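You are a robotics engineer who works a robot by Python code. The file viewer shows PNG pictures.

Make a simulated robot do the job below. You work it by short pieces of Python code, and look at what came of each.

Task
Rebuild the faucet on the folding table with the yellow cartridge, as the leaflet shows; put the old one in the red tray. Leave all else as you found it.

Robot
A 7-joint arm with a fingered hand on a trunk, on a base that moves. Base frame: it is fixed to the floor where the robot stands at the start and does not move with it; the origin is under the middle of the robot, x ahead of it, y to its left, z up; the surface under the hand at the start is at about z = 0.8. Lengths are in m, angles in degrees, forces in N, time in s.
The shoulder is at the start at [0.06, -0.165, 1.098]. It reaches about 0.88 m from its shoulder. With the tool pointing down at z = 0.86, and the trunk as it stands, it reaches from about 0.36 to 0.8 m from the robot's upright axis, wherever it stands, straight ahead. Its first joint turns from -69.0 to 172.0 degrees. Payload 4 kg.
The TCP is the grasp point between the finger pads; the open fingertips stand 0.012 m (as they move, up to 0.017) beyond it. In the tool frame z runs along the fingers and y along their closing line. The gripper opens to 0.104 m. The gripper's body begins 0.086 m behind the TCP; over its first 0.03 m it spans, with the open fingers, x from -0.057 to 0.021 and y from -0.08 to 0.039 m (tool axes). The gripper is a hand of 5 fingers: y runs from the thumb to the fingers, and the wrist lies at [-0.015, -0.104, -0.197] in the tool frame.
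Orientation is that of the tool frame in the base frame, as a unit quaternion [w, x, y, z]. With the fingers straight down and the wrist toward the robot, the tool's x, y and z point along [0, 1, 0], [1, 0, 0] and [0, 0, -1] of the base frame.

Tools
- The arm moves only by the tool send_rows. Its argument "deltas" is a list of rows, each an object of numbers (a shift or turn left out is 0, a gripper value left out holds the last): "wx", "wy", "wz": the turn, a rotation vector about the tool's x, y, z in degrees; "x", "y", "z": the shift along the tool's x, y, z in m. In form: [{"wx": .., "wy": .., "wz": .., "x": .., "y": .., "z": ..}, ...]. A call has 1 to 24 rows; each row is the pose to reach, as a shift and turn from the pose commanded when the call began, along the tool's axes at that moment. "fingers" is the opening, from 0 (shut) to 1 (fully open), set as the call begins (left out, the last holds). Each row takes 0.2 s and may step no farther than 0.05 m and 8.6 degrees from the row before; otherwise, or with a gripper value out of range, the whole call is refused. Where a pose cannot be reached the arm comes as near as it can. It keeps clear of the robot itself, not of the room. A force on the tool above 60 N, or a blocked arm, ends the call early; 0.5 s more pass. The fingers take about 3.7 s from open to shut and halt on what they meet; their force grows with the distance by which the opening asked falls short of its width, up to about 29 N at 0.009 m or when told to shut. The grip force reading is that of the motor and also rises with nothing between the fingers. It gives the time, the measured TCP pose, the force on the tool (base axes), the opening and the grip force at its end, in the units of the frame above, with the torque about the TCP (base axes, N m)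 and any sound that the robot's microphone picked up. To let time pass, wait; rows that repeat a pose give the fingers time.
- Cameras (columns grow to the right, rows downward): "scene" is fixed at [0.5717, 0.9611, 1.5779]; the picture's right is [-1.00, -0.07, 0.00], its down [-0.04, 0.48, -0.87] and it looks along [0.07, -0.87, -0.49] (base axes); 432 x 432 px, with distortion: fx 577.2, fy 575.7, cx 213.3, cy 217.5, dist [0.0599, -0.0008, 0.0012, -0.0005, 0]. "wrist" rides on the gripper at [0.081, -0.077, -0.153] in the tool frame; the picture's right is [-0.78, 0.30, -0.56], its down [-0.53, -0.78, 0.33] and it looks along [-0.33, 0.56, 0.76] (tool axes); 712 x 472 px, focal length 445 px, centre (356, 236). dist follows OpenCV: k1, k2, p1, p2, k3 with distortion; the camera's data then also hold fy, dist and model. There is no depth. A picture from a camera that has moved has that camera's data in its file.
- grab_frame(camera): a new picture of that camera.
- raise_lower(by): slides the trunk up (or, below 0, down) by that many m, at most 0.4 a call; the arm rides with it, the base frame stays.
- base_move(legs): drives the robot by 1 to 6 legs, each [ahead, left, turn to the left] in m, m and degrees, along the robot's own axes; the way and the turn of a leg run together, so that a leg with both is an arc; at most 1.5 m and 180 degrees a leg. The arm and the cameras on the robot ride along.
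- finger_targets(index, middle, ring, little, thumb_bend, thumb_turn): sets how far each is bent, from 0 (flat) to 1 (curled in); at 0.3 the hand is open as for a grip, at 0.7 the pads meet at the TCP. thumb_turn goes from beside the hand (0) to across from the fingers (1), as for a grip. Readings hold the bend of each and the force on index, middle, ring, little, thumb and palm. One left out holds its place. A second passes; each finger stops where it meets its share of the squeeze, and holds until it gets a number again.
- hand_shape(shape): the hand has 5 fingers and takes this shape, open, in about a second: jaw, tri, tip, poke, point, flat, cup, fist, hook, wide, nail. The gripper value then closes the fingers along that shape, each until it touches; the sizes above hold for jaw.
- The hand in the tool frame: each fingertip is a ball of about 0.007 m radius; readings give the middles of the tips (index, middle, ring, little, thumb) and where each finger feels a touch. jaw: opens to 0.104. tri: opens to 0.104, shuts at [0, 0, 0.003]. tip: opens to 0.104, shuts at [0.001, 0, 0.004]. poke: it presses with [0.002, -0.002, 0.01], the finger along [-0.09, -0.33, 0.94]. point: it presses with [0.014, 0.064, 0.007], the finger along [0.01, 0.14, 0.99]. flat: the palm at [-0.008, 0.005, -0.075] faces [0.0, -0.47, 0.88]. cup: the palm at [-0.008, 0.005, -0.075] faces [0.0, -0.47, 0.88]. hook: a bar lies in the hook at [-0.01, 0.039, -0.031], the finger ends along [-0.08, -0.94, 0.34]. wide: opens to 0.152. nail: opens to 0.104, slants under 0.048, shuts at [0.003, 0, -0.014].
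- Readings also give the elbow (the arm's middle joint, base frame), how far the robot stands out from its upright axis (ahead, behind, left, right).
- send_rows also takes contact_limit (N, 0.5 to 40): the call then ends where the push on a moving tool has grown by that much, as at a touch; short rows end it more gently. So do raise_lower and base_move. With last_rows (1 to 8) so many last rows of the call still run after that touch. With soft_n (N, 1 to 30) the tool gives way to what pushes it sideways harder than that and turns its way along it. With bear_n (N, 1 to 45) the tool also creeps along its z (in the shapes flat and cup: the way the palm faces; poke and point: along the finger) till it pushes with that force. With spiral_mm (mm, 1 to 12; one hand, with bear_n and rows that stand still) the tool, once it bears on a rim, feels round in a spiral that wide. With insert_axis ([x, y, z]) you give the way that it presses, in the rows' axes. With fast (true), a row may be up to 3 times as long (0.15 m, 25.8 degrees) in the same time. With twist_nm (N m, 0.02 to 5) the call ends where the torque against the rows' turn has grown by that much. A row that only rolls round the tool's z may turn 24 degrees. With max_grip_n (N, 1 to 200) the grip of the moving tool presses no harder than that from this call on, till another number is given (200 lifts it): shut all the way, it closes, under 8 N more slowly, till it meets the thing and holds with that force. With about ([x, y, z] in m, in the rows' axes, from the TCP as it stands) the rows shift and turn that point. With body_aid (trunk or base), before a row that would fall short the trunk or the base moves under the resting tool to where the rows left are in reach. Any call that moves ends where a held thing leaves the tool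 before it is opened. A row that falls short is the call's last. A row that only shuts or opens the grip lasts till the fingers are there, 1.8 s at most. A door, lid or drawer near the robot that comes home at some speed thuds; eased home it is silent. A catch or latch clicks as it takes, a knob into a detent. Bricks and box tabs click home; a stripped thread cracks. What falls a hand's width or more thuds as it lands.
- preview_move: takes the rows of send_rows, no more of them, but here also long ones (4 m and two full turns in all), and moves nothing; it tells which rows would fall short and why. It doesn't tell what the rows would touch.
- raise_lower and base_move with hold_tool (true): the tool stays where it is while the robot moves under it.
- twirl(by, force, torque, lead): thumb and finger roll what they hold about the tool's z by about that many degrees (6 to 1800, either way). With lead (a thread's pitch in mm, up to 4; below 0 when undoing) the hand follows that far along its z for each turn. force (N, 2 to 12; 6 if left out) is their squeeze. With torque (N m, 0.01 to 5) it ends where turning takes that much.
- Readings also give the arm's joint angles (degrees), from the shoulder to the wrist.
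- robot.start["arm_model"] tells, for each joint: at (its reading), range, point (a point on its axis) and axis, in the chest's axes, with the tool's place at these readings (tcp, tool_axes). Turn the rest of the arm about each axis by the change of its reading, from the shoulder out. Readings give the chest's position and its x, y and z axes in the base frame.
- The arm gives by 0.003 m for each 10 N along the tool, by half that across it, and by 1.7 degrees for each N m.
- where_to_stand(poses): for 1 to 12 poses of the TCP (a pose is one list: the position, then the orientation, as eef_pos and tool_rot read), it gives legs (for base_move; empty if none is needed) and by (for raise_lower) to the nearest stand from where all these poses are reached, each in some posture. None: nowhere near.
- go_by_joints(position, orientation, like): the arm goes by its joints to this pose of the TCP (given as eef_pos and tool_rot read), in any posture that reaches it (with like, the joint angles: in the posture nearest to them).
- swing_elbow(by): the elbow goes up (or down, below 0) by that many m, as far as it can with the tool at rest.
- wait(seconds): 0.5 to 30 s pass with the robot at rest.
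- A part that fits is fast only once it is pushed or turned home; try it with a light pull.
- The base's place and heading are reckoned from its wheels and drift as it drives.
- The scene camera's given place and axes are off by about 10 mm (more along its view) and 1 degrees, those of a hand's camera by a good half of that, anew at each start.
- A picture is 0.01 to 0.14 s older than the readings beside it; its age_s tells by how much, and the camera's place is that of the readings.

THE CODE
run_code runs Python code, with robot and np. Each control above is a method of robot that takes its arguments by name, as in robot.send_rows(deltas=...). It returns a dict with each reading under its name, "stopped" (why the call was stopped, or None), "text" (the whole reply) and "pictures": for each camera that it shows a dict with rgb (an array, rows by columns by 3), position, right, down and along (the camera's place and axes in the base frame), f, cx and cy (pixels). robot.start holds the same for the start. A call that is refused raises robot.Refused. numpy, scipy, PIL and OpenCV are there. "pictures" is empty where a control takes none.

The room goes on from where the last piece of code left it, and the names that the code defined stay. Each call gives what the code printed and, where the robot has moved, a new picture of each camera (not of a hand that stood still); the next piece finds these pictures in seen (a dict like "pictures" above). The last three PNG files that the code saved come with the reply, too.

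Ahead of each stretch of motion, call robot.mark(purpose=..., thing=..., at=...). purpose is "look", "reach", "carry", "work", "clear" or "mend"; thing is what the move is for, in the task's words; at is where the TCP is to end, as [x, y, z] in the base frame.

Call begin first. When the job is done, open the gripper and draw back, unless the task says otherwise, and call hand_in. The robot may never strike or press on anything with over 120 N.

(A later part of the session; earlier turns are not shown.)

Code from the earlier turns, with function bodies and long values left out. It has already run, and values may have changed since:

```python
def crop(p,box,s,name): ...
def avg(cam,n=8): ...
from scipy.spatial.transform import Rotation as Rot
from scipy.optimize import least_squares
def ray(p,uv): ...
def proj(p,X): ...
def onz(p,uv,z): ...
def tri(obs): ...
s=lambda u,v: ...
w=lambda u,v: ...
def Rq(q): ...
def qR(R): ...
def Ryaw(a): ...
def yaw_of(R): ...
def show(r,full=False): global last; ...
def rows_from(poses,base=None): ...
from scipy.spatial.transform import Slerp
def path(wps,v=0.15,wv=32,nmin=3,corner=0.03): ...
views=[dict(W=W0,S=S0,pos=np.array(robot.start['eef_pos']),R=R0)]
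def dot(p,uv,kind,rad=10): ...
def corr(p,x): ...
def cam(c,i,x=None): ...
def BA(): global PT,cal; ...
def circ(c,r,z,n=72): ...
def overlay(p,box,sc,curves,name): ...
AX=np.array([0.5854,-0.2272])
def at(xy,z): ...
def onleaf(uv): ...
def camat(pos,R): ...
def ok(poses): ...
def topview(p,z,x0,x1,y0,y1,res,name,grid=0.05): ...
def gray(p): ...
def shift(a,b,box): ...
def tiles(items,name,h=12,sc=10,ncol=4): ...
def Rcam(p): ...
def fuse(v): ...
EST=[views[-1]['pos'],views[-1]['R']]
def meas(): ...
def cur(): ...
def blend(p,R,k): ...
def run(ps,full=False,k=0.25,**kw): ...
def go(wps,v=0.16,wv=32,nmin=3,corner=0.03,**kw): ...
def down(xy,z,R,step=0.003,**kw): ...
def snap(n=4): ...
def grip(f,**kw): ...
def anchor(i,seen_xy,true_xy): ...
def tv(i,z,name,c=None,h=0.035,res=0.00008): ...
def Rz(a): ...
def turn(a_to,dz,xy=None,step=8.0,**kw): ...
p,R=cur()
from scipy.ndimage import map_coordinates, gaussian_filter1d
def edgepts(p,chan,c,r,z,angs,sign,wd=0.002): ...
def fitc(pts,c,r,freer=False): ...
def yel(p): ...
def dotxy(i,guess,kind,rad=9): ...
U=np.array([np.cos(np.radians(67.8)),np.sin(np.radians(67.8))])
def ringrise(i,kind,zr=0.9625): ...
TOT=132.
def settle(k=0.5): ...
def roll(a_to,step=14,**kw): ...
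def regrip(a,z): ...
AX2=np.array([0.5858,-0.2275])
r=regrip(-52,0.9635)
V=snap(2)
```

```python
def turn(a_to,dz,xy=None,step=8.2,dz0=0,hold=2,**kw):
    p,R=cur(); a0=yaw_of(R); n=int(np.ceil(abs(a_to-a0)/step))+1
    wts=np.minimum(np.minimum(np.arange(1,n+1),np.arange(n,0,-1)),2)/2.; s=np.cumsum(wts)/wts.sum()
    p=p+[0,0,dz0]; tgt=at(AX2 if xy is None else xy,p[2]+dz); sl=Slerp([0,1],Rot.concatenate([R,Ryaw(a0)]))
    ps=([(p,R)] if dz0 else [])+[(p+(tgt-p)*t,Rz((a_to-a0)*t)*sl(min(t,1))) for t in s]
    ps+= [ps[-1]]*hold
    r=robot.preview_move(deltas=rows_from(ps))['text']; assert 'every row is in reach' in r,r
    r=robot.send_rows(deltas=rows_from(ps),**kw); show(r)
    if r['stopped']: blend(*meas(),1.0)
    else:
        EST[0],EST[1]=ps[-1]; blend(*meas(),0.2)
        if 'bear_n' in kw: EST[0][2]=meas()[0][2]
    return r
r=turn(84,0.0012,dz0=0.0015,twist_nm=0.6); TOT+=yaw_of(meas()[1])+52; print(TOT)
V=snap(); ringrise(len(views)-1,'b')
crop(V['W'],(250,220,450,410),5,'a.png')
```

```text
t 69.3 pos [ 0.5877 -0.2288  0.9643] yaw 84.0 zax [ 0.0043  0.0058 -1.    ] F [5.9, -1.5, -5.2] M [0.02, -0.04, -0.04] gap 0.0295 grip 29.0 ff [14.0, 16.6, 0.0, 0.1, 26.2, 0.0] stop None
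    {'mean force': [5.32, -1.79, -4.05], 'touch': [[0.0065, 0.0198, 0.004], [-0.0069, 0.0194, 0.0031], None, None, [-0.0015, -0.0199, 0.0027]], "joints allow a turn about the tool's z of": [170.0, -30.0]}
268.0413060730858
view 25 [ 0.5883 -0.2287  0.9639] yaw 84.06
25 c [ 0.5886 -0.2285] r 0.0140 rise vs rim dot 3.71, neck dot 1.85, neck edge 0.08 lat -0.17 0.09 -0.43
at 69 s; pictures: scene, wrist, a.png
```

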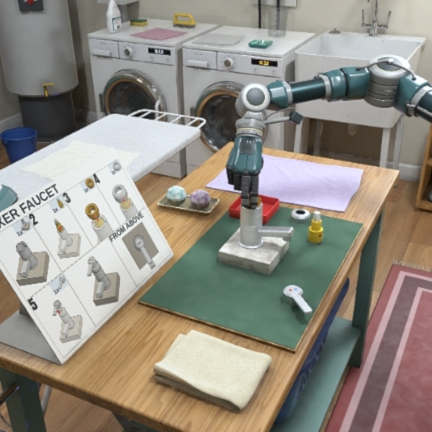

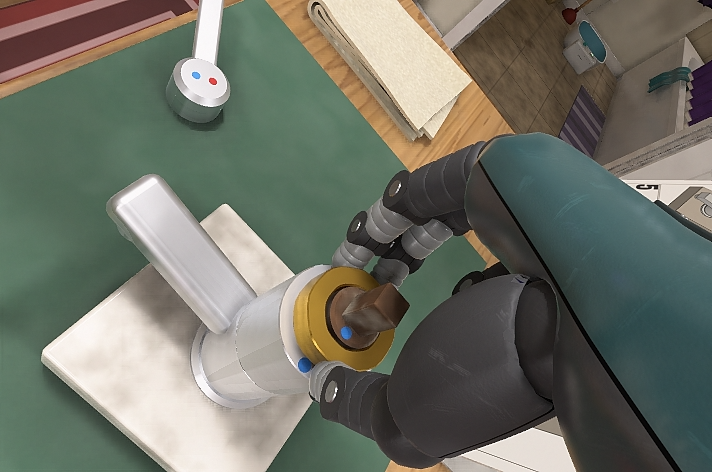

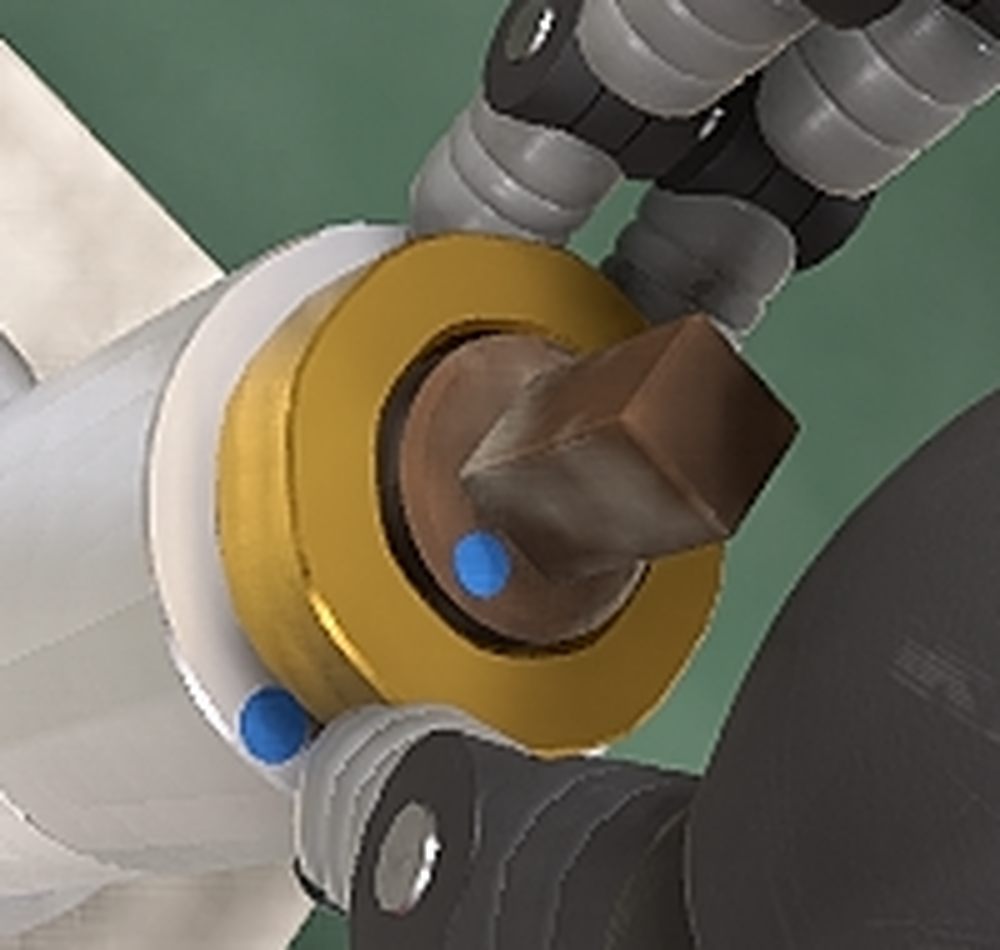

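```python
AX3=np.array([0.5874,-0.228])
def unscrew_stroke():
    global TOT
    r=grip(0.53); settle()
    ztop=0.9625+0.002*TOT/360
    r=turn(-52,ztop-cur()[0][2],xy=AX2,hold=0,step=8.4)
    r=grip(0.0); settle(0.4)
    r=turn(84,0.00075+0.0022,xy=AX3,twist_nm=0.6); TOT+=yaw_of(meas()[1])+52; print('TOT',TOT)
    V=snap(2); ringrise(len(views)-1,'b')
    return r
for _ in range(2):
    r=unscrew_stroke()
    if r['stopped'] or r['mean force'][2]>-2.0 or 'heard' in r: break
crop(views[-1]['W'],(250,220,450,410),5,'a.png')
print(shift(views[0]['S'],views[-1]['S'],(214,236,252,272)))
```

```text
t 71.8 pos [ 0.5882 -0.2291  0.9643] yaw 84.0 zax [ 0.0085  0.0096 -0.9999] F [0.1, -0.4, 0.3] M [-0.02, -0.02, -0.01] gap 0.0552 grip 0.0 ff [0.1, 0.1, 0.0, 0.1, 0.1, 0.1] stop None
    {'mean force': [0.35, -0.43, -0.57], "joints allow a turn about the tool's z of": [170.0, -30.0]}
t 75.9 pos [ 0.5845 -0.2256  0.9659] yaw -52.2 zax [-0.0081 -0.0133 -0.9999] F [0.4, -0.4, -0.1] M [0.0, 0.0, 0.03] gap 0.0552 grip 0.0 ff [0.0, 0.1, 0.0, 0.1, 0.0, 0.1] stop None
    {"joints allow a turn about the tool's z of": [30.0, -170.0]}
t 77.6 pos [ 0.5841 -0.2259  0.9655] yaw -51.9 zax [-0.0075 -0.0089 -0.9999] F [-2.2, -0.9, -0.1] M [-0.01, 0.01, -0.01] gap 0.0326 grip 28.9 ff [13.5, 14.2, 0.0, 0.0, 26.6, 0.1] stop None
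    {'mean force': [-0.06, -0.64, 0.03], 'touch': [[0.0076, 0.0219, 0.0037], [-0.0064, 0.0209, 0.0034], None, None, [-0.0003, -0.0181, 0.0026]], "joints allow a turn about the tool's z of": [30.0, -170.0]}
t 81.7 pos [ 0.589  -0.2296  0.965 ] yaw 83.8 zax [ 0.0058 -0.0043 -1.    ] F [4.9, -2.8, -2.1] M [-0.01, -0.06, 0.0] gap 0.0289 grip 28.1 ff [12.6, 13.9, 0.1, 0.1, 28.1, 0.1] stop None
    {'mean force': [3.66, -2.66, -2.13], 'touch': [[0.0074, 0.0209, 0.0035], [-0.0082, 0.0186, 0.0043], None, None, [0.0006, -0.0195, 0.0027]], "joints allow a turn about the tool's z of": [170.0, -30.0]}
TOT 403.8525378945
view 26 [ 0.589  -0.2295  0.9654] yaw 83.92
26 c [ 0.589  -0.2283] r 0.0134 rise vs rim dot 4.19, neck dot 2.51, neck edge 0.58 lat -0.37 -0.07 -0.54
t 84.0 pos [ 0.5891 -0.23    0.9651] yaw 84.0 zax [ 0.006  -0.0003 -1.    ] F [-0.7, 0.2, 0.0] M [-0.02, 0.02, 0.0] gap 0.0558 grip 0.1 ff [0.1, 0.1, 0.0, 0.0, 0.0, 0.0] stop None
    {'mean force': [0.17, 0.14, -0.42], "joints allow a turn about the tool's z of": [170.0, -30.0]}
t 88.2 pos [ 0.583  -0.2258  0.9675] yaw -52.3 zax [-0.0063 -0.     -1.    ] F [-0.3, -0.1, 0.5] M [-0.01, -0.02, 0.02] gap 0.0551 grip 0.1 ff [0.0, 0.0, 0.1, 0.1, 0.0, 0.1] stop None
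    {"joints allow a turn about the tool's z of": [30.0, -170.0]}
t 90.0 pos [ 0.5834 -0.2254  0.9665] yaw -52.1 zax [-0.0089  0.0012 -1.    ] F [-0.3, 0.9, -1.0] M [0.02, 0.01, 0.02] gap 0.0348 grip 20.4 ff [9.0, 8.9, 0.1, 0.0, 18.5, 0.0] stop None
    {'mean force': [-0.16, -0.37, 0.09], 'touch': [[0.0078, 0.0238, 0.0046], [-0.0066, 0.0208, 0.0041], None, None, [0.0004, -0.0173, 0.0011]], "joints allow a turn about the tool's z of": [30.0, -170.0]}
t 94.2 pos [ 0.5878 -0.2306  0.9678] yaw 83.9 zax [ 0.0058 -0.0043 -1.    ] F [1.2, -4.8, -4.5] M [-0.05, 0.01, -0.04] gap 0.0303 grip 29.0 ff [12.4, 14.3, 0.1, 0.1, 28.8, 0.0] stop None
    {'mean force': [0.85, -4.66, -3.85], 'touch': [[0.0071, 0.0223, 0.0046], [-0.0072, 0.0206, 0.004], None, None, [-0.0012, -0.0172, 0.0025]], "joints allow a turn about the tool's z of": [170.0, -30.0]}
TOT 539.7781471526062
view 27 [ 0.5882 -0.2306  0.968 ] yaw 83.96
27 c [ 0.5895 -0.2279] r 0.0133 rise vs rim dot 5.27, neck dot 3.38, neck edge 1.32 lat -0.35 -0.09 -0.29
(array([0.137 , 0.2615]), 0.9903)
at 94 s; pictures: scene, wrist, a.png
```

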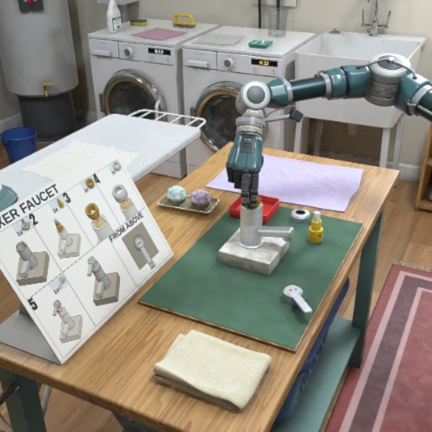

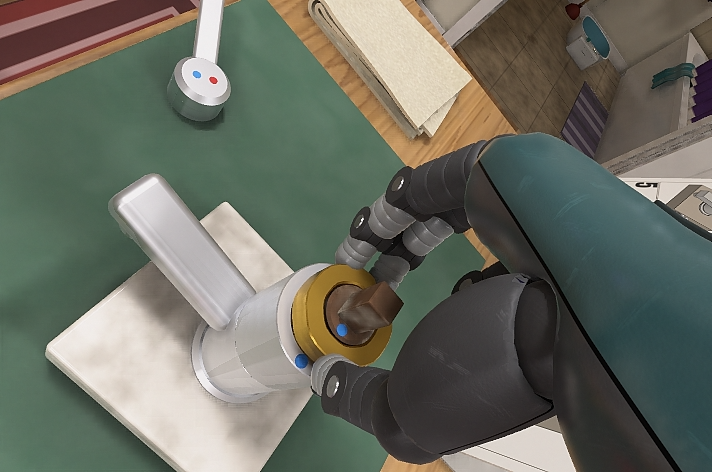

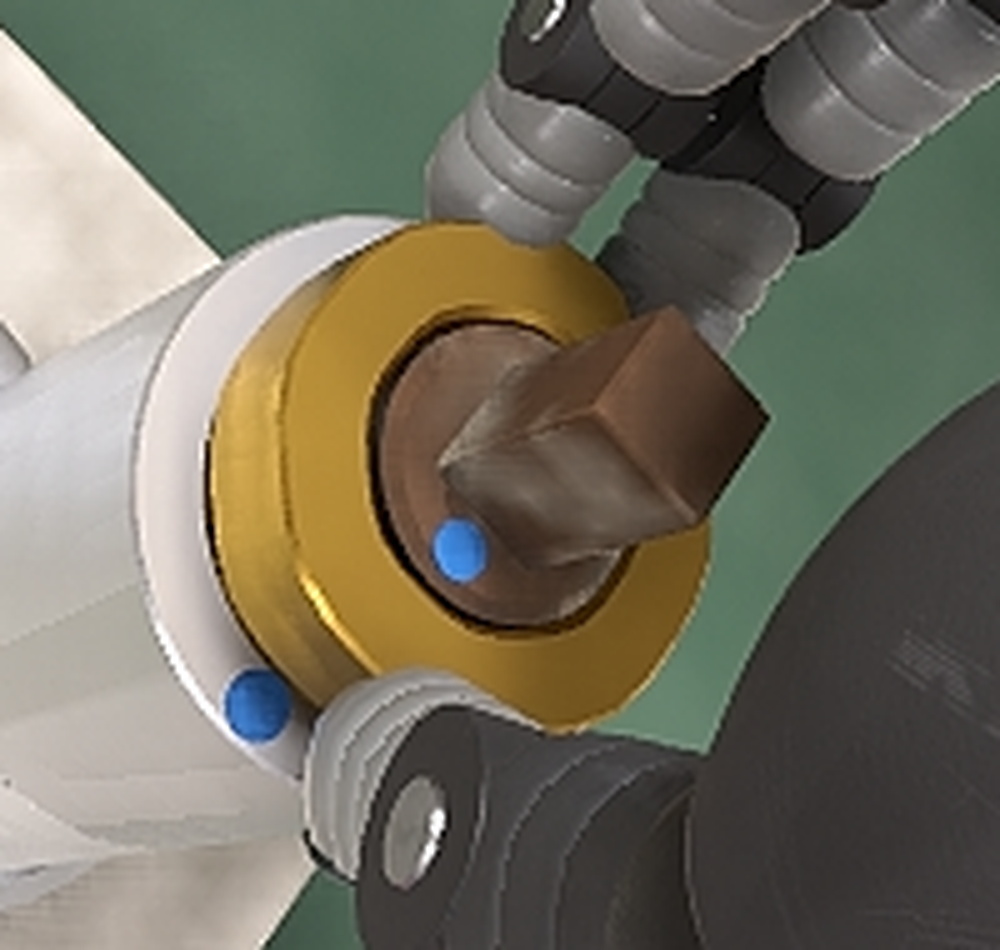

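```python
def unscrew_stroke():
    global TOT
    r=grip(0.53); blend(meas()[0],cur()[1],1.0)
    ztop=0.9625+0.002*TOT/360
    r=turn(-52,ztop-0.001-0.0025-cur()[0][2],xy=np.array([0.586,-0.2272])+[0.0022,-0.0022],hold=0,step=8.4)
    r=grip(0.0); blend(meas()[0],cur()[1],1.0)
    r=turn(84,0.0035,xy=cur()[0][:2]+[-0.0003,0.0003],twist_nm=0.6); TOT+=yaw_of(meas()[1])+52; print('TOT',TOT)
    V=snap(2); ringrise(len(views)-1,'b')
    return r
for _ in range(2):
    r=unscrew_stroke()
    if r['stopped'] or r['mean force'][2]>-2.0 or 'heard' in r: break
crop(views[-1]['W'],(250,220,450,410),5,'a.png')
crop(views[-1]['S'],(210,140,310,270),7,'b.png')
```

```text
t 96.6 pos [ 0.5891 -0.231   0.9677] yaw 83.9 zax [ 0.0058 -0.0043 -1.    ] F [0.3, 1.3, 0.1] M [0.01, -0.03, 0.01] gap 0.0558 grip 0.0 ff [0.0, 0.1, 0.1, 0.0, 0.0, 0.0] stop None
    {'mean force': [-0.4, 0.2, -0.31], "joints allow a turn about the tool's z of": [170.0, -30.0]}
t 100.6 pos [ 0.5858 -0.226   0.9644] yaw -51.9 zax [-0.0082 -0.0007 -1.    ] F [-0.3, -0.1, -0.2] M [-0.03, -0.02, 0.02] gap 0.0551 grip 0.0 ff [0.0, 0.0, 0.0, 0.0, 0.0, 0.0] stop None
    {"joints allow a turn about the tool's z of": [30.0, -170.0]}
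t 102.3 pos [ 0.5858 -0.2277  0.9656] yaw -51.8 zax [-0.0082 -0.0007 -1.    ] F [0.6, -1.5, 0.2] M [-0.01, -0.03, -0.02] gap 0.0334 grip 20.2 ff [9.6, 10.0, 0.0, 0.0, 17.2, 0.0] stop None
    {'mean force': [0.22, -0.6, 0.08], 'touch': [[0.0079, 0.0202, 0.0038], [-0.0076, 0.0203, 0.0039], None, None, [0.0002, -0.0195, 0.0015]], "joints allow a turn about the tool's z of": [30.0, -170.0]}
t 106.4 pos [ 0.5872 -0.227   0.9654] yaw 83.9 zax [-0.0002 -0.004  -1.    ] F [4.8, -5.3, -4.8] M [-0.08, -0.01, -0.02] gap 0.0292 grip 28.9 ff [11.6, 12.0, 0.0, 0.0, 27.9, 0.1] stop None
    {'mean force': [4.25, -4.07, -3.68], 'touch': [[0.0076, 0.0193, 0.0033], [-0.0091, 0.0191, 0.0041], None, None, [0.0018, -0.0207, 0.0027]], "joints allow a turn about the tool's z of": [170.0, -30.0]}
TOT 675.7043850258722
view 28 [ 0.5874 -0.2271  0.9651] yaw 83.96
28 c [ 0.5844 -0.2267] r 0.0137 rise vs rim dot -0.23, neck dot -1.85, neck edge 0.09 lat 2.48 2.74 0.75
t 108.9 pos [ 0.5874 -0.2275  0.9653] yaw 83.7 zax [ 0.0017 -0.0061 -1.    ] F [-0.7, -0.7, -0.3] M [0.0, 0.03, 0.04] gap 0.0553 grip 0.1 ff [0.0, 0.1, 0.0, 0.0, 0.0, 0.0] stop None
    {'mean force': [0.21, -0.23, -0.28], "joints allow a turn about the tool's z of": [170.0, -30.0]}
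t 112.9 pos [ 0.5867 -0.2284  0.9666] yaw -52.2 zax [-0.0044  0.0006 -1.    ] F [0.6, -0.2, -0.2] M [-0.01, 0.0, -0.02] gap 0.0553 grip 0.0 ff [0.0, 0.0, 0.0, 0.0, 0.1, 0.0] stop None
    {"joints allow a turn about the tool's z of": [30.0, -170.0]}
t 114.6 pos [ 0.5869 -0.2272  0.9659] yaw -52.2 zax [-0.0044  0.0006 -1.    ] F [0.4, -0.9, 0.4] M [-0.05, -0.02, -0.03] gap 0.0278 grip 28.7 ff [14.8, 16.3, 0.0, 0.1, 28.4, 0.1] stop None
    {'mean force': [0.43, -0.64, 0.12], 'touch': [[0.0079, 0.0193, 0.0044], [-0.0065, 0.0193, 0.0031], None, None, [0.0006, -0.0203, 0.0029]], "joints allow a turn about the tool's z of": [30.0, -170.0]}
t 118.8 pos [ 0.5876 -0.2264  0.9673] yaw 84.3 zax [-0.0019  0.0021 -1.    ] F [5.4, 1.9, -4.5] M [-0.01, -0.05, 0.01] gap 0.0273 grip 29.3 ff [15.1, 18.4, 0.1, 0.0, 26.8, 0.0] stop None
    {'mean force': [3.68, 0.91, -4.5], 'touch': [[0.0067, 0.0188, 0.0038], [-0.0061, 0.0189, 0.0036], None, None, [-0.0002, -0.0213, 0.0027]], "joints allow a turn about the tool's z of": [170.0, -30.0]}
TOT 811.9737396154262
view 29 [ 0.5879 -0.226   0.9668] yaw 84.26
29 c [ 0.5891 -0.2256] r 0.0135 rise vs rim dot 5.08, neck dot 3.19, neck edge 1.25 lat 0.54 0.80 0.24
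at 119 s; pictures: scene, wrist, a.png, b.png
```

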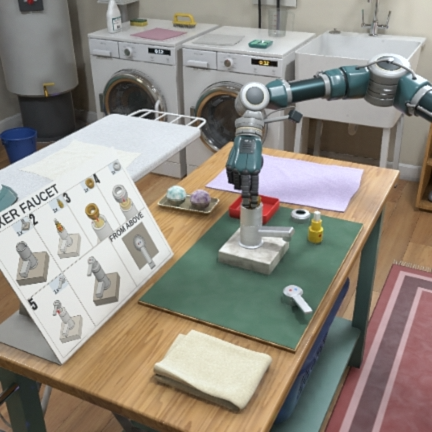

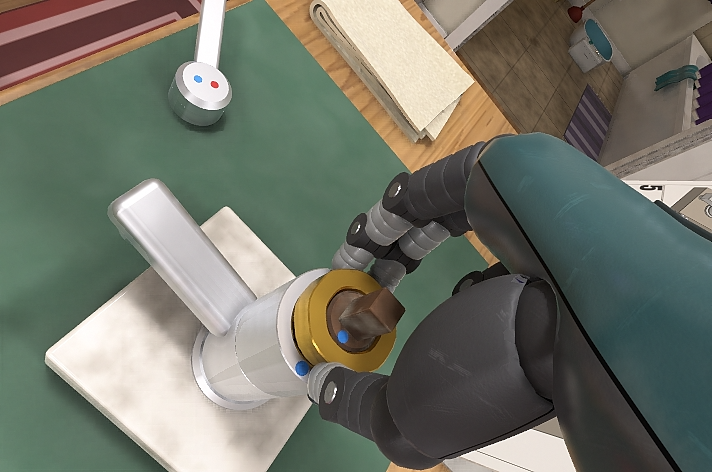

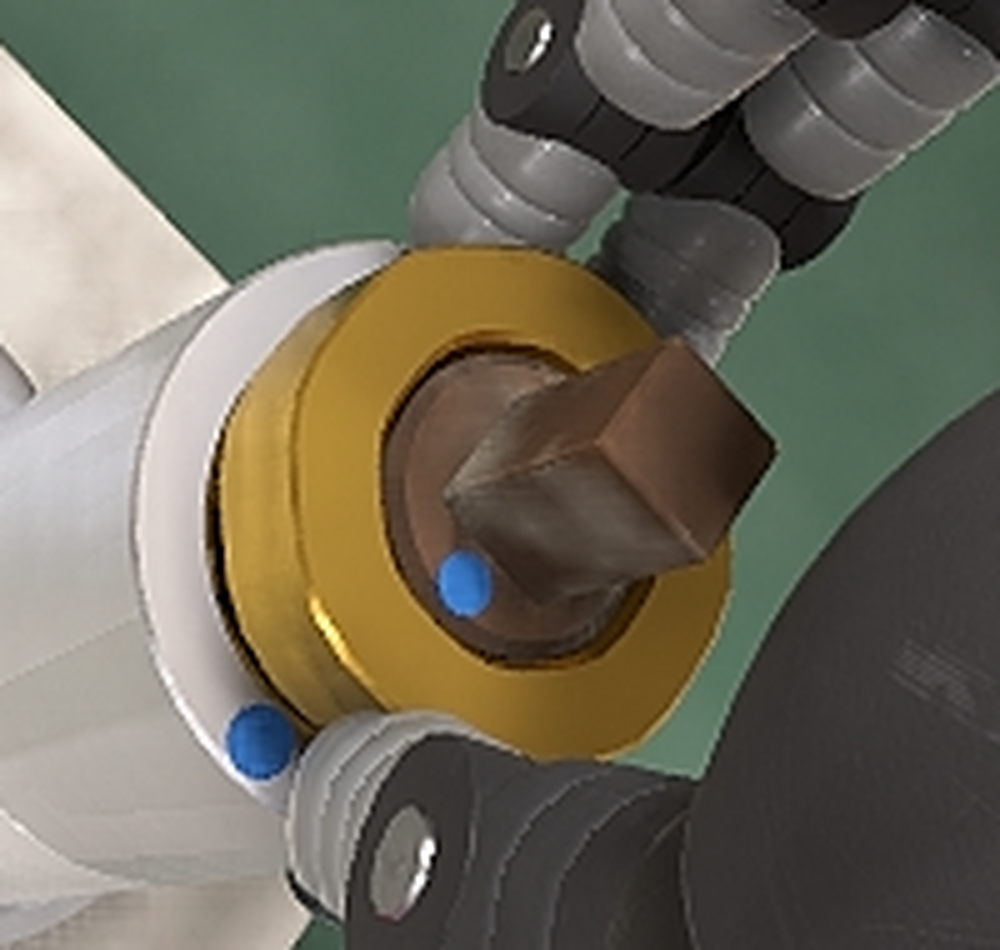

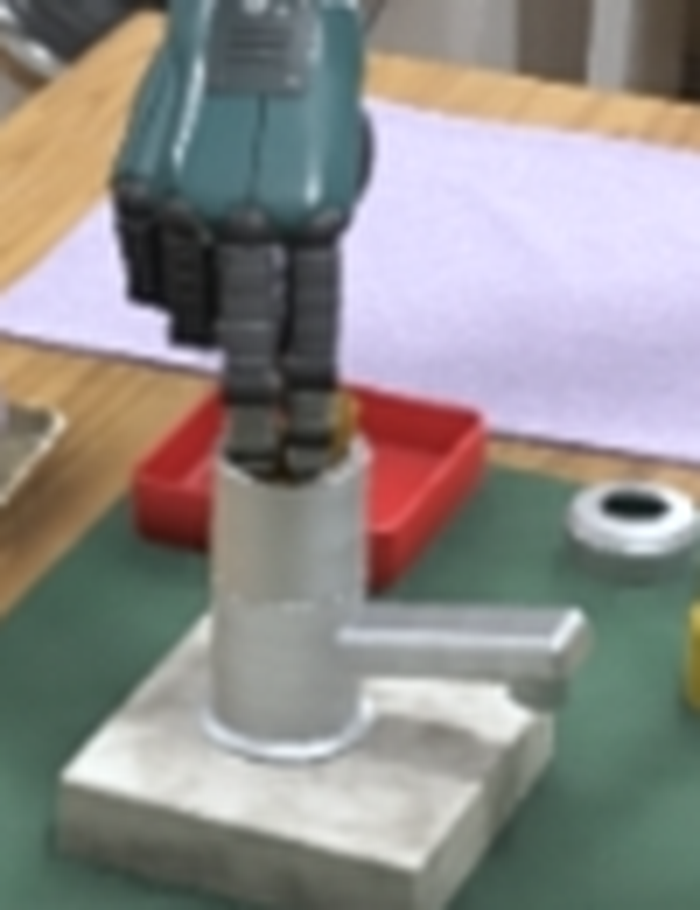

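```python
def ringrise(i,kind):
    p=cam('W',i); sg=1 if kind=='r' else -1
    d1,_=dotxy(i,at(views[i]['pos'][:2]+sg*U*0.0232,0.952),kind,11); ref=d1-sg*U*0.0232
    vd=ref-p['position'][:2]; tn=np.linalg.norm(vd)/(p['position'][2]-0.9625); vd/=np.linalg.norm(vd); a0=np.degrees(np.arctan2(-vd[1],-vd[0])); lat=np.array([-vd[1],vd[0]])
    Y=yel(p); best=None
    for dz in np.arange(-0.002,0.016,0.001):
        zr=0.9625+dz; c=ref+vd*0.0015
        for _ in range(2): pts=edgepts(p,Y,c,0.0137,zr,a0+np.arange(-105,106,5),1,0.0012); x,e=fitc(pts,c,0.0137); c=x[:2]
        sc=np.median(pts[:,2])/(0.15+e); 
        if best is None or sc>best[0]: best=(sc,dz*1000+np.dot(c-ref,vd)/tn*1000-2.1,np.dot(c-ref,lat)*1000,e)
    print('view',i,'rise %.2f mm, lat %.2f, err %.2f'%best[1:],'axis',ref); return best[1]
for i,k in((17,'r'),(20,'r'),(21,'r'),(22,'b'),(24,'r'),(25,'b'),(26,'b'),(27,'b'),(28,'b'),(29,'b')): ringrise(i,k)
r=unscrew_stroke()
crop(views[-1]['W'],(250,220,450,410),5,'a.png')
```

```text
view 17 rise 0.19 mm, lat 0.35, err 0.12 axis [ 0.5848 -0.2275]
view 20 rise -0.03 mm, lat 0.08, err 0.08 axis [ 0.5849 -0.2254]
view 21 rise 0.55 mm, lat 0.29, err 0.10 axis [ 0.5842 -0.2277]
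view 22 rise 0.95 mm, lat 0.12, err 0.07 axis [ 0.5863 -0.23  ]
view 24 rise 0.54 mm, lat 0.13, err 0.13 axis [ 0.5864 -0.2258]
view 25 rise 1.05 mm, lat -0.17, err 0.08 axis [ 0.5863 -0.2301]
view 26 rise 1.46 mm, lat -0.23, err 0.11 axis [ 0.5864 -0.2299]
view 27 rise 3.01 mm, lat -0.05, err 0.17 axis [ 0.5864 -0.23  ]
view 28 rise 3.25 mm, lat 0.20, err 0.09 axis [ 0.586  -0.2286]
view 29 rise 4.21 mm, lat -0.21, err 0.14 axis [ 0.5866 -0.2282]
t 121.3 pos [ 0.5879 -0.2266  0.9673] yaw 84.4 zax [-0.0018  0.0041 -1.    ] F [-0.2, -0.3, 0.2] M [0.0, -0.02, 0.03] gap 0.0556 grip 0.0 ff [0.0, 0.1, 0.0, 0.1, 0.0, 0.0] stop None
    {'mean force': [0.18, 0.48, -0.37], "joints allow a turn about the tool's z of": [170.0, -30.0]}
t 125.4 pos [ 0.5853 -0.2296  0.9645] yaw -52.4 zax [ 0.0006 -0.0019 -1.    ] F [0.3, -0.4, 0.7] M [0.03, -0.02, 0.02] gap 0.0556 grip 0.1 ff [0.0, 0.0, 0.0, 0.0, 0.0, 0.1] stop None
    {"joints allow a turn about the tool's z of": [30.0, -170.0]}
t 127.1 pos [ 0.585  -0.2299  0.9647] yaw -52.3 zax [ 0.0006 -0.0019 -1.    ] F [-1.5, -1.5, 0.7] M [0.0, -0.01, -0.03] gap 0.0278 grip 20.3 ff [14.7, 10.3, 0.0, 0.0, 24.8, 0.0] stop None
    {'mean force': [0.14, -0.52, 0.45], 'touch': [[0.0095, 0.0174, 0.0043], [-0.0073, 0.0167, 0.0034], None, None, [-0.0001, -0.022, 0.0031]], "joints allow a turn about the tool's z of": [30.0, -170.0]}
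t 131.2 pos [ 0.5883 -0.2282  0.9665] yaw 84.0 zax [ 0.0003  0.006  -1.    ] F [7.4, 5.1, -4.8] M [0.03, -0.02, -0.03] gap 0.0274 grip 29.2 ff [17.5, 15.4, 0.0, 0.0, 25.4, 0.0] stop None
    {'mean force': [7.81, 4.95, -5.12], 'touch': [[0.007, 0.0188, 0.0047], [-0.0079, 0.018, 0.0033], None, None, [-0.0021, -0.0199, 0.0016]], "joints allow a turn about the tool's z of": [170.0, -30.0]}
TOT 948.014338554357
view 30 [ 0.5884 -0.2284  0.9662] yaw 84.06
view 30 rise 5.18 mm, lat -0.57, err 0.13 axis [ 0.5855 -0.2302]
at 131 s; pictures: scene, wrist, a.png
```

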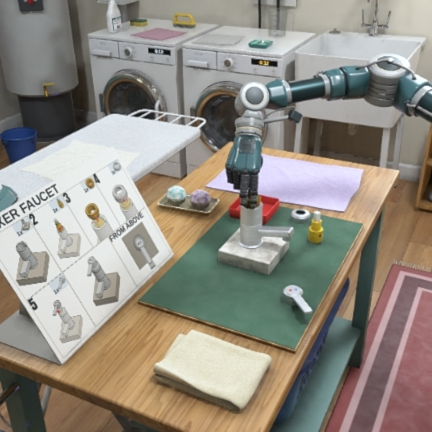

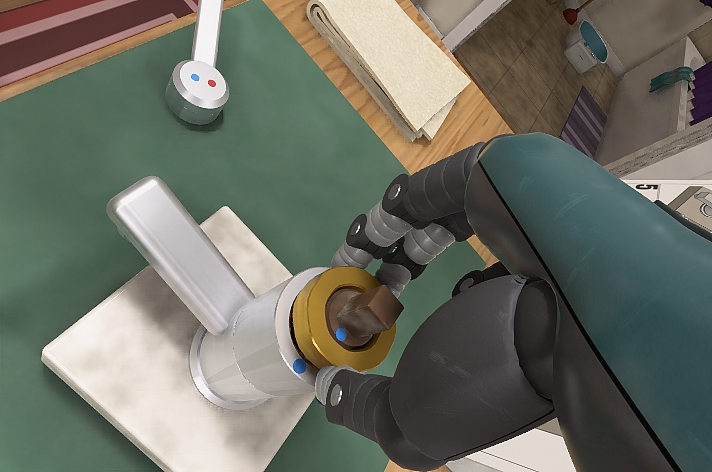

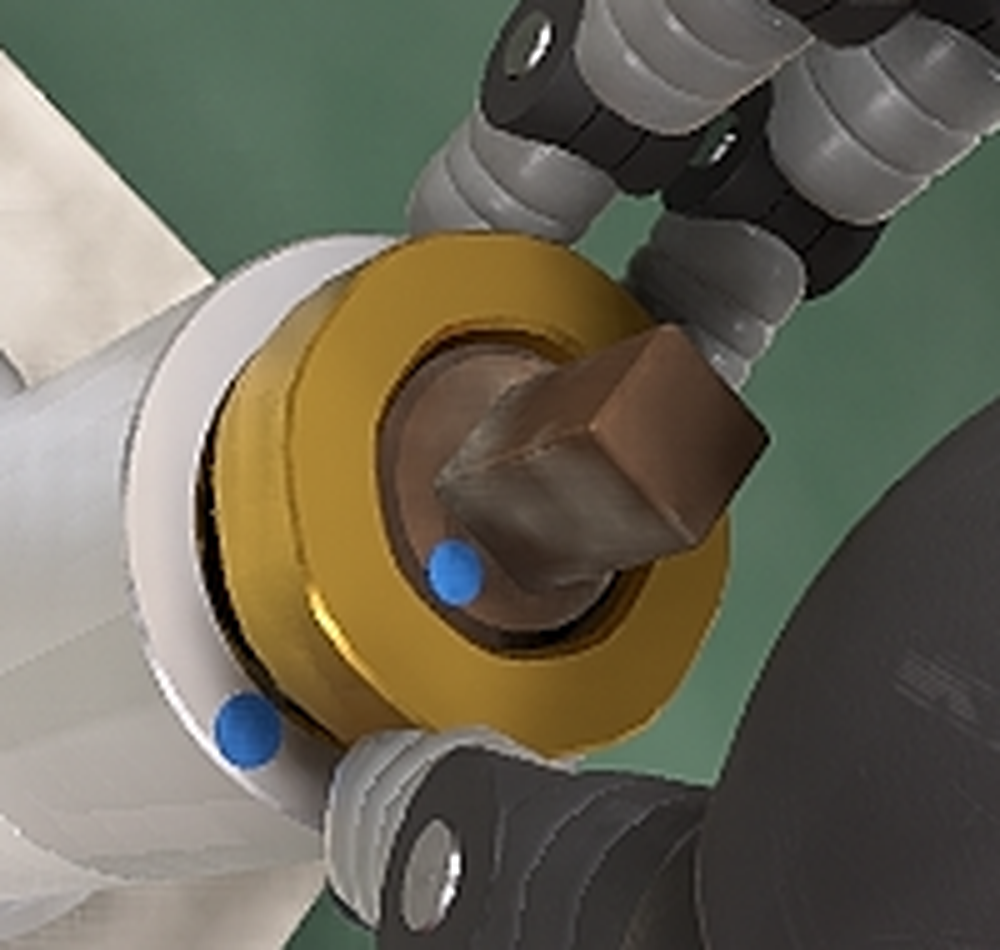

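```python
def tcentre(r,R=0.0205):
    T=np.array([t[:2] for t in r['touch'] if t is not None and t[2]<0.008])
    if len(T)<3: return np.zeros(3)
    o=least_squares(lambda x:np.concatenate([np.linalg.norm(T-x[:2],axis=1)-x[2],[0.5*(x[0]-(T[0,0]+T[1,0]+2*T[2,0])/4)]]),[0,0,R],x_scale=1e-3)
    return np.array([o.x[0],o.x[1],0])
def unscrew_stroke():
    global TOT
    r=grip(0.53); blend(meas()[0],cur()[1],0.8)
    ztop=0.9625+0.002*TOT/360
    r=turn(-52,ztop-0.0015-0.002-cur()[0][2],xy=np.array([0.586,-0.2272])+[0.0022,-0.001],hold=0,step=8.4)
    r=grip(0.0); blend(meas()[0],cur()[1],1.0); ct=tcentre(r); print('centre',ct)
    xy=(cur()[0]+cur()[1].apply(ct)-Ryaw(84).apply(ct))[:2]+[0.0008,0.0]
    r=turn(84,0.0035,xy=xy,twist_nm=0.6); TOT+=yaw_of(meas()[1])+52; print('TOT',TOT)
    V=snap(2); ringrise(len(views)-1,'b')
    return r
r=unscrew_stroke()
crop(views[-1]['W'],(250,220,450,410),5,'a.png')
```

```text
t 133.4 pos [ 0.588  -0.229   0.9664] yaw 83.9 zax [-0.0016  0.0081 -1.    ] F [0.8, 0.7, -0.1] M [-0.02, 0.02, -0.02] gap 0.0556 grip 0.0 ff [0.1, 0.0, 0.0, 0.0, 0.1, 0.0] stop None
    {'mean force': [1.87, 1.27, -0.7], "joints allow a turn about the tool's z of": [170.0, -30.0]}
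t 137.4 pos [ 0.586  -0.2297  0.9653] yaw -51.8 zax [ 0.0001 -0.0063 -1.    ] F [-0.9, 0.6, 0.5] M [0.02, -0.02, 0.01] gap 0.0556 grip 0.0 ff [0.1, 0.1, 0.0, 0.1, 0.1, 0.1] stop None
    {"joints allow a turn about the tool's z of": [30.0, -170.0]}
t 139.1 pos [ 0.5857 -0.2298  0.9655] yaw -51.8 zax [-0.0006 -0.0044 -1.    ] F [-1.2, -0.9, -0.4] M [0.04, -0.02, -0.05] gap 0.0312 grip 27.2 ff [12.3, 11.1, 0.0, 0.0, 24.1, 0.0] stop None
    {'mean force': [0.01, -0.17, 0.12], 'touch': [[0.0081, 0.0198, 0.0036], [-0.0065, 0.018, 0.003], None, None, [0.0, -0.02, 0.0026]], "joints allow a turn about the tool's z of": [30.0, -170.0]}
centre [0.0018 0.0001 0.    ]
t 143.3 pos [ 0.5899 -0.2276  0.97  ] yaw 84.4 zax [-0.0059  0.0023 -1.    ] F [-3.0, -0.2, -1.3] M [-0.01, 0.0, 0.01] gap 0.0283 grip 29.4 ff [14.1, 15.2, 0.0, 0.1, 27.7, 0.0] stop None
    {'mean force': [-3.44, -0.26, -1.28], 'touch': [[0.0093, 0.0195, 0.0049], [-0.0075, 0.0187, 0.0041], None, None, [-0.0012, -0.0199, 0.0023]], "joints allow a turn about the tool's z of": [170.0, -30.0]}
TOT 1084.3979352836766
view 31 [ 0.59   -0.2269  0.9697] yaw 84.46
view 31 rise 14.36 mm, lat -2.06, err 0.12 axis [ 0.5854 -0.2287]
at 143 s; pictures: scene, wrist, a.png
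```

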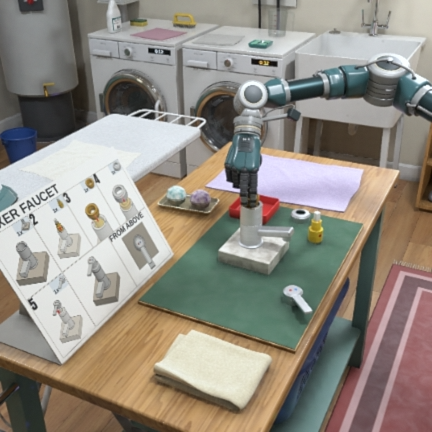

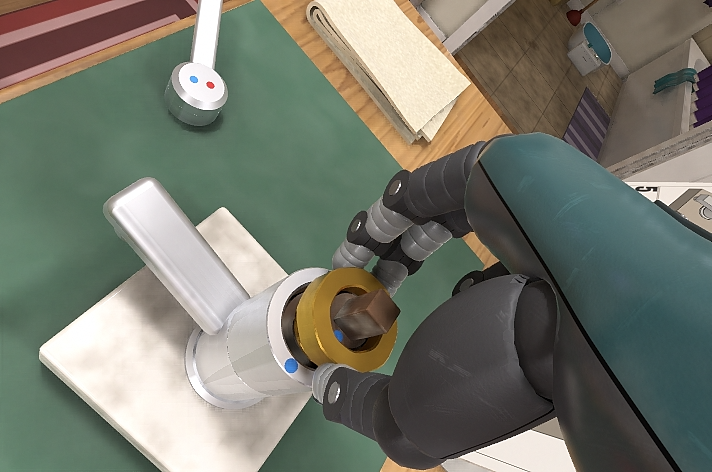

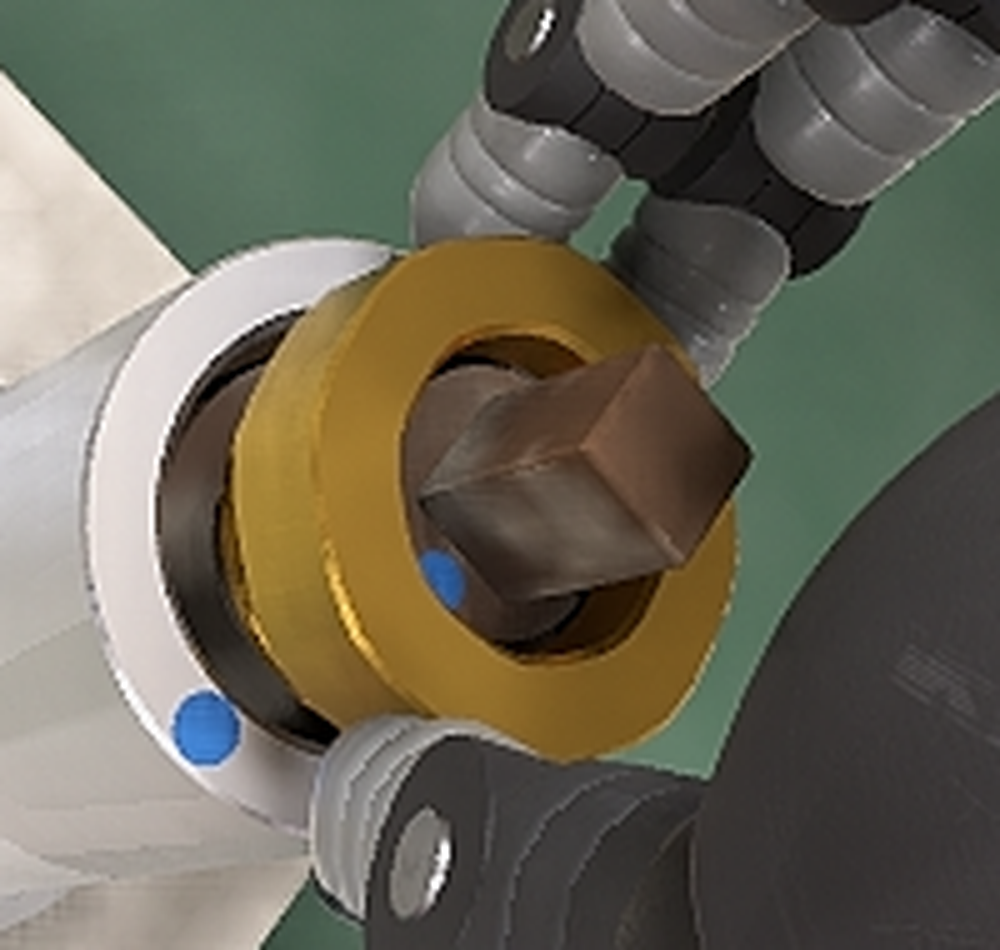

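```python
blend(meas()[0],cur()[1],0.7); p,R=cur(); print(p)
robot.mark(purpose='carry',thing='brass ring of the faucet',at=[0.365,-0.39,0.83])
r=run([(at((0.5885,-0.2277),0.971),R)]+[(at((0.5868,-0.228),z),R) for z in np.linspace(0.974,1.022,11)],contact_limit=9)
V=snap()
crop(V['W'],(180,220,450,440),4,'a.png')
crop(V['S'],(220,150,290,230),12,'b.png')
```

```text
[ 0.5899 -0.228   0.9698]
t 146.1 pos [ 0.5888 -0.2284  1.0225] yaw 84.2 zax [-0.006   0.0003 -1.    ] F [-0.3, -0.3, -1.4] M [-0.01, 0.0, -0.01] gap 0.0283 grip 28.7 ff [14.3, 14.3, 0.0, 0.0, 27.1, 0.0] stop None
    {'touch': [[0.008, 0.02, 0.0041], [-0.0065, 0.0181, 0.0042], None, None, [0.0009, -0.0197, 0.0026]], "joints allow a turn about the tool's z of": [170.0, -30.0]}
view 32 [ 0.588  -0.228   1.0215] yaw 84.24
at 146 s; pictures: scene, wrist, a.png, b.png
```

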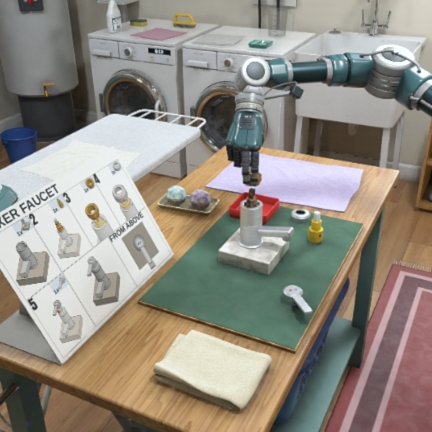

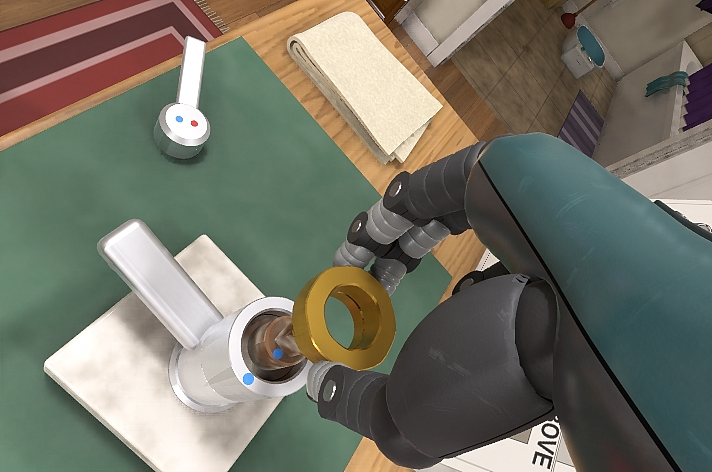

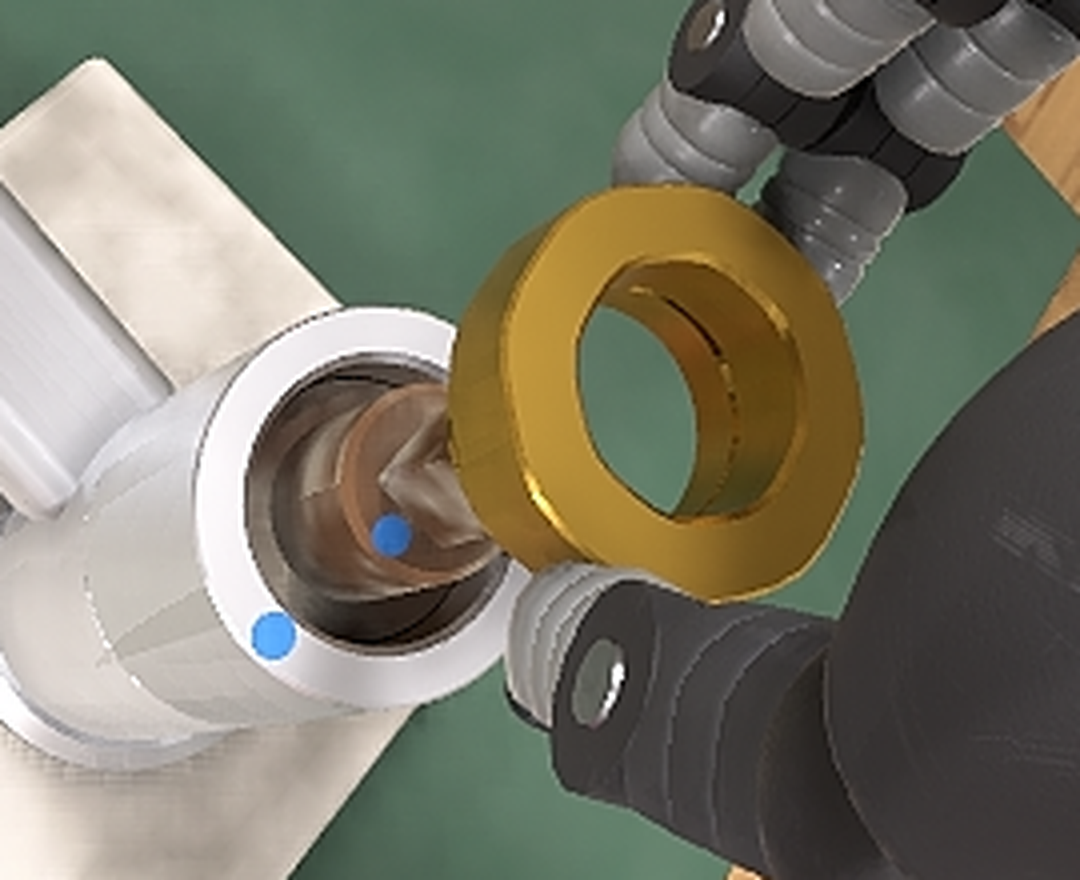

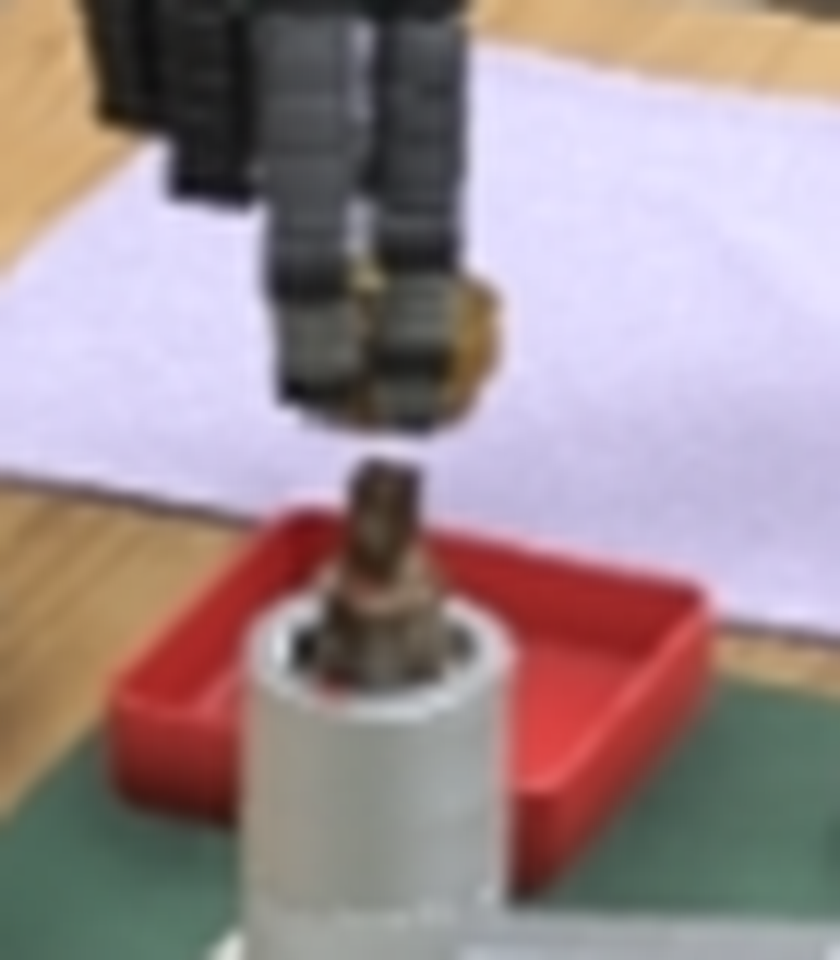

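```python
b12=dot(views[12]['W'],(60,248),'b',9); b14=dot(views[14]['W'],(82,109),'b',15)
print(tri([(cam('W',12),b12),(cam('W',14),b14)]))
print(tri([(cam('W',12),(105/3.5,80+508/3.5)),(cam('S',0),(230+87.1,170+42.5))]))
P_ring=np.array([0.365,-0.392]); Y_ring=12
r=go([(at((0.41,-0.365),1.02),Ryaw(24)),(at(P_ring,0.93),Ryaw(Y_ring))],v=0.17,wv=38); print(r['joint angles'])
V=snap()
overlay(cam('W',len(views)-1),(0,0,712,472),2,[circ(P_ring,.021,.811),circ(P_ring,.05,.811)],'a.png')
crop(V['S'],(290,150,370,250),9,'b.png')
```

```text
(array([ 0.4282, -0.3075,  0.8737]), [0.0002, 0.0002])
(array([ 0.425 , -0.2994,  0.8927]), [0.001, 0.001])
t 149.2 pos [ 0.3639 -0.3908  0.9297] yaw 12.0 zax [-0.005  -0.0062 -1.    ] F [0.6, 0.2, -1.1] M [-0.01, 0.02, 0.0] gap 0.0283 grip 29.2 ff [14.2, 14.5, 0.1, 0.0, 26.9, 0.0] stop None
    {'touch': [[0.0086, 0.0199, 0.0035], [-0.0061, 0.0181, 0.0042], None, None, [0.0007, -0.0201, 0.0029]], "joints allow a turn about the tool's z of": [150.0, -190.0]}
[-29.7, 60.3, 54.8, 127.2, 79.0, -85.0, 1.2]
view 33 [ 0.3635 -0.3915  0.93  ] yaw 12.06
at 149 s; pictures: scene, wrist, a.png, b.png
```

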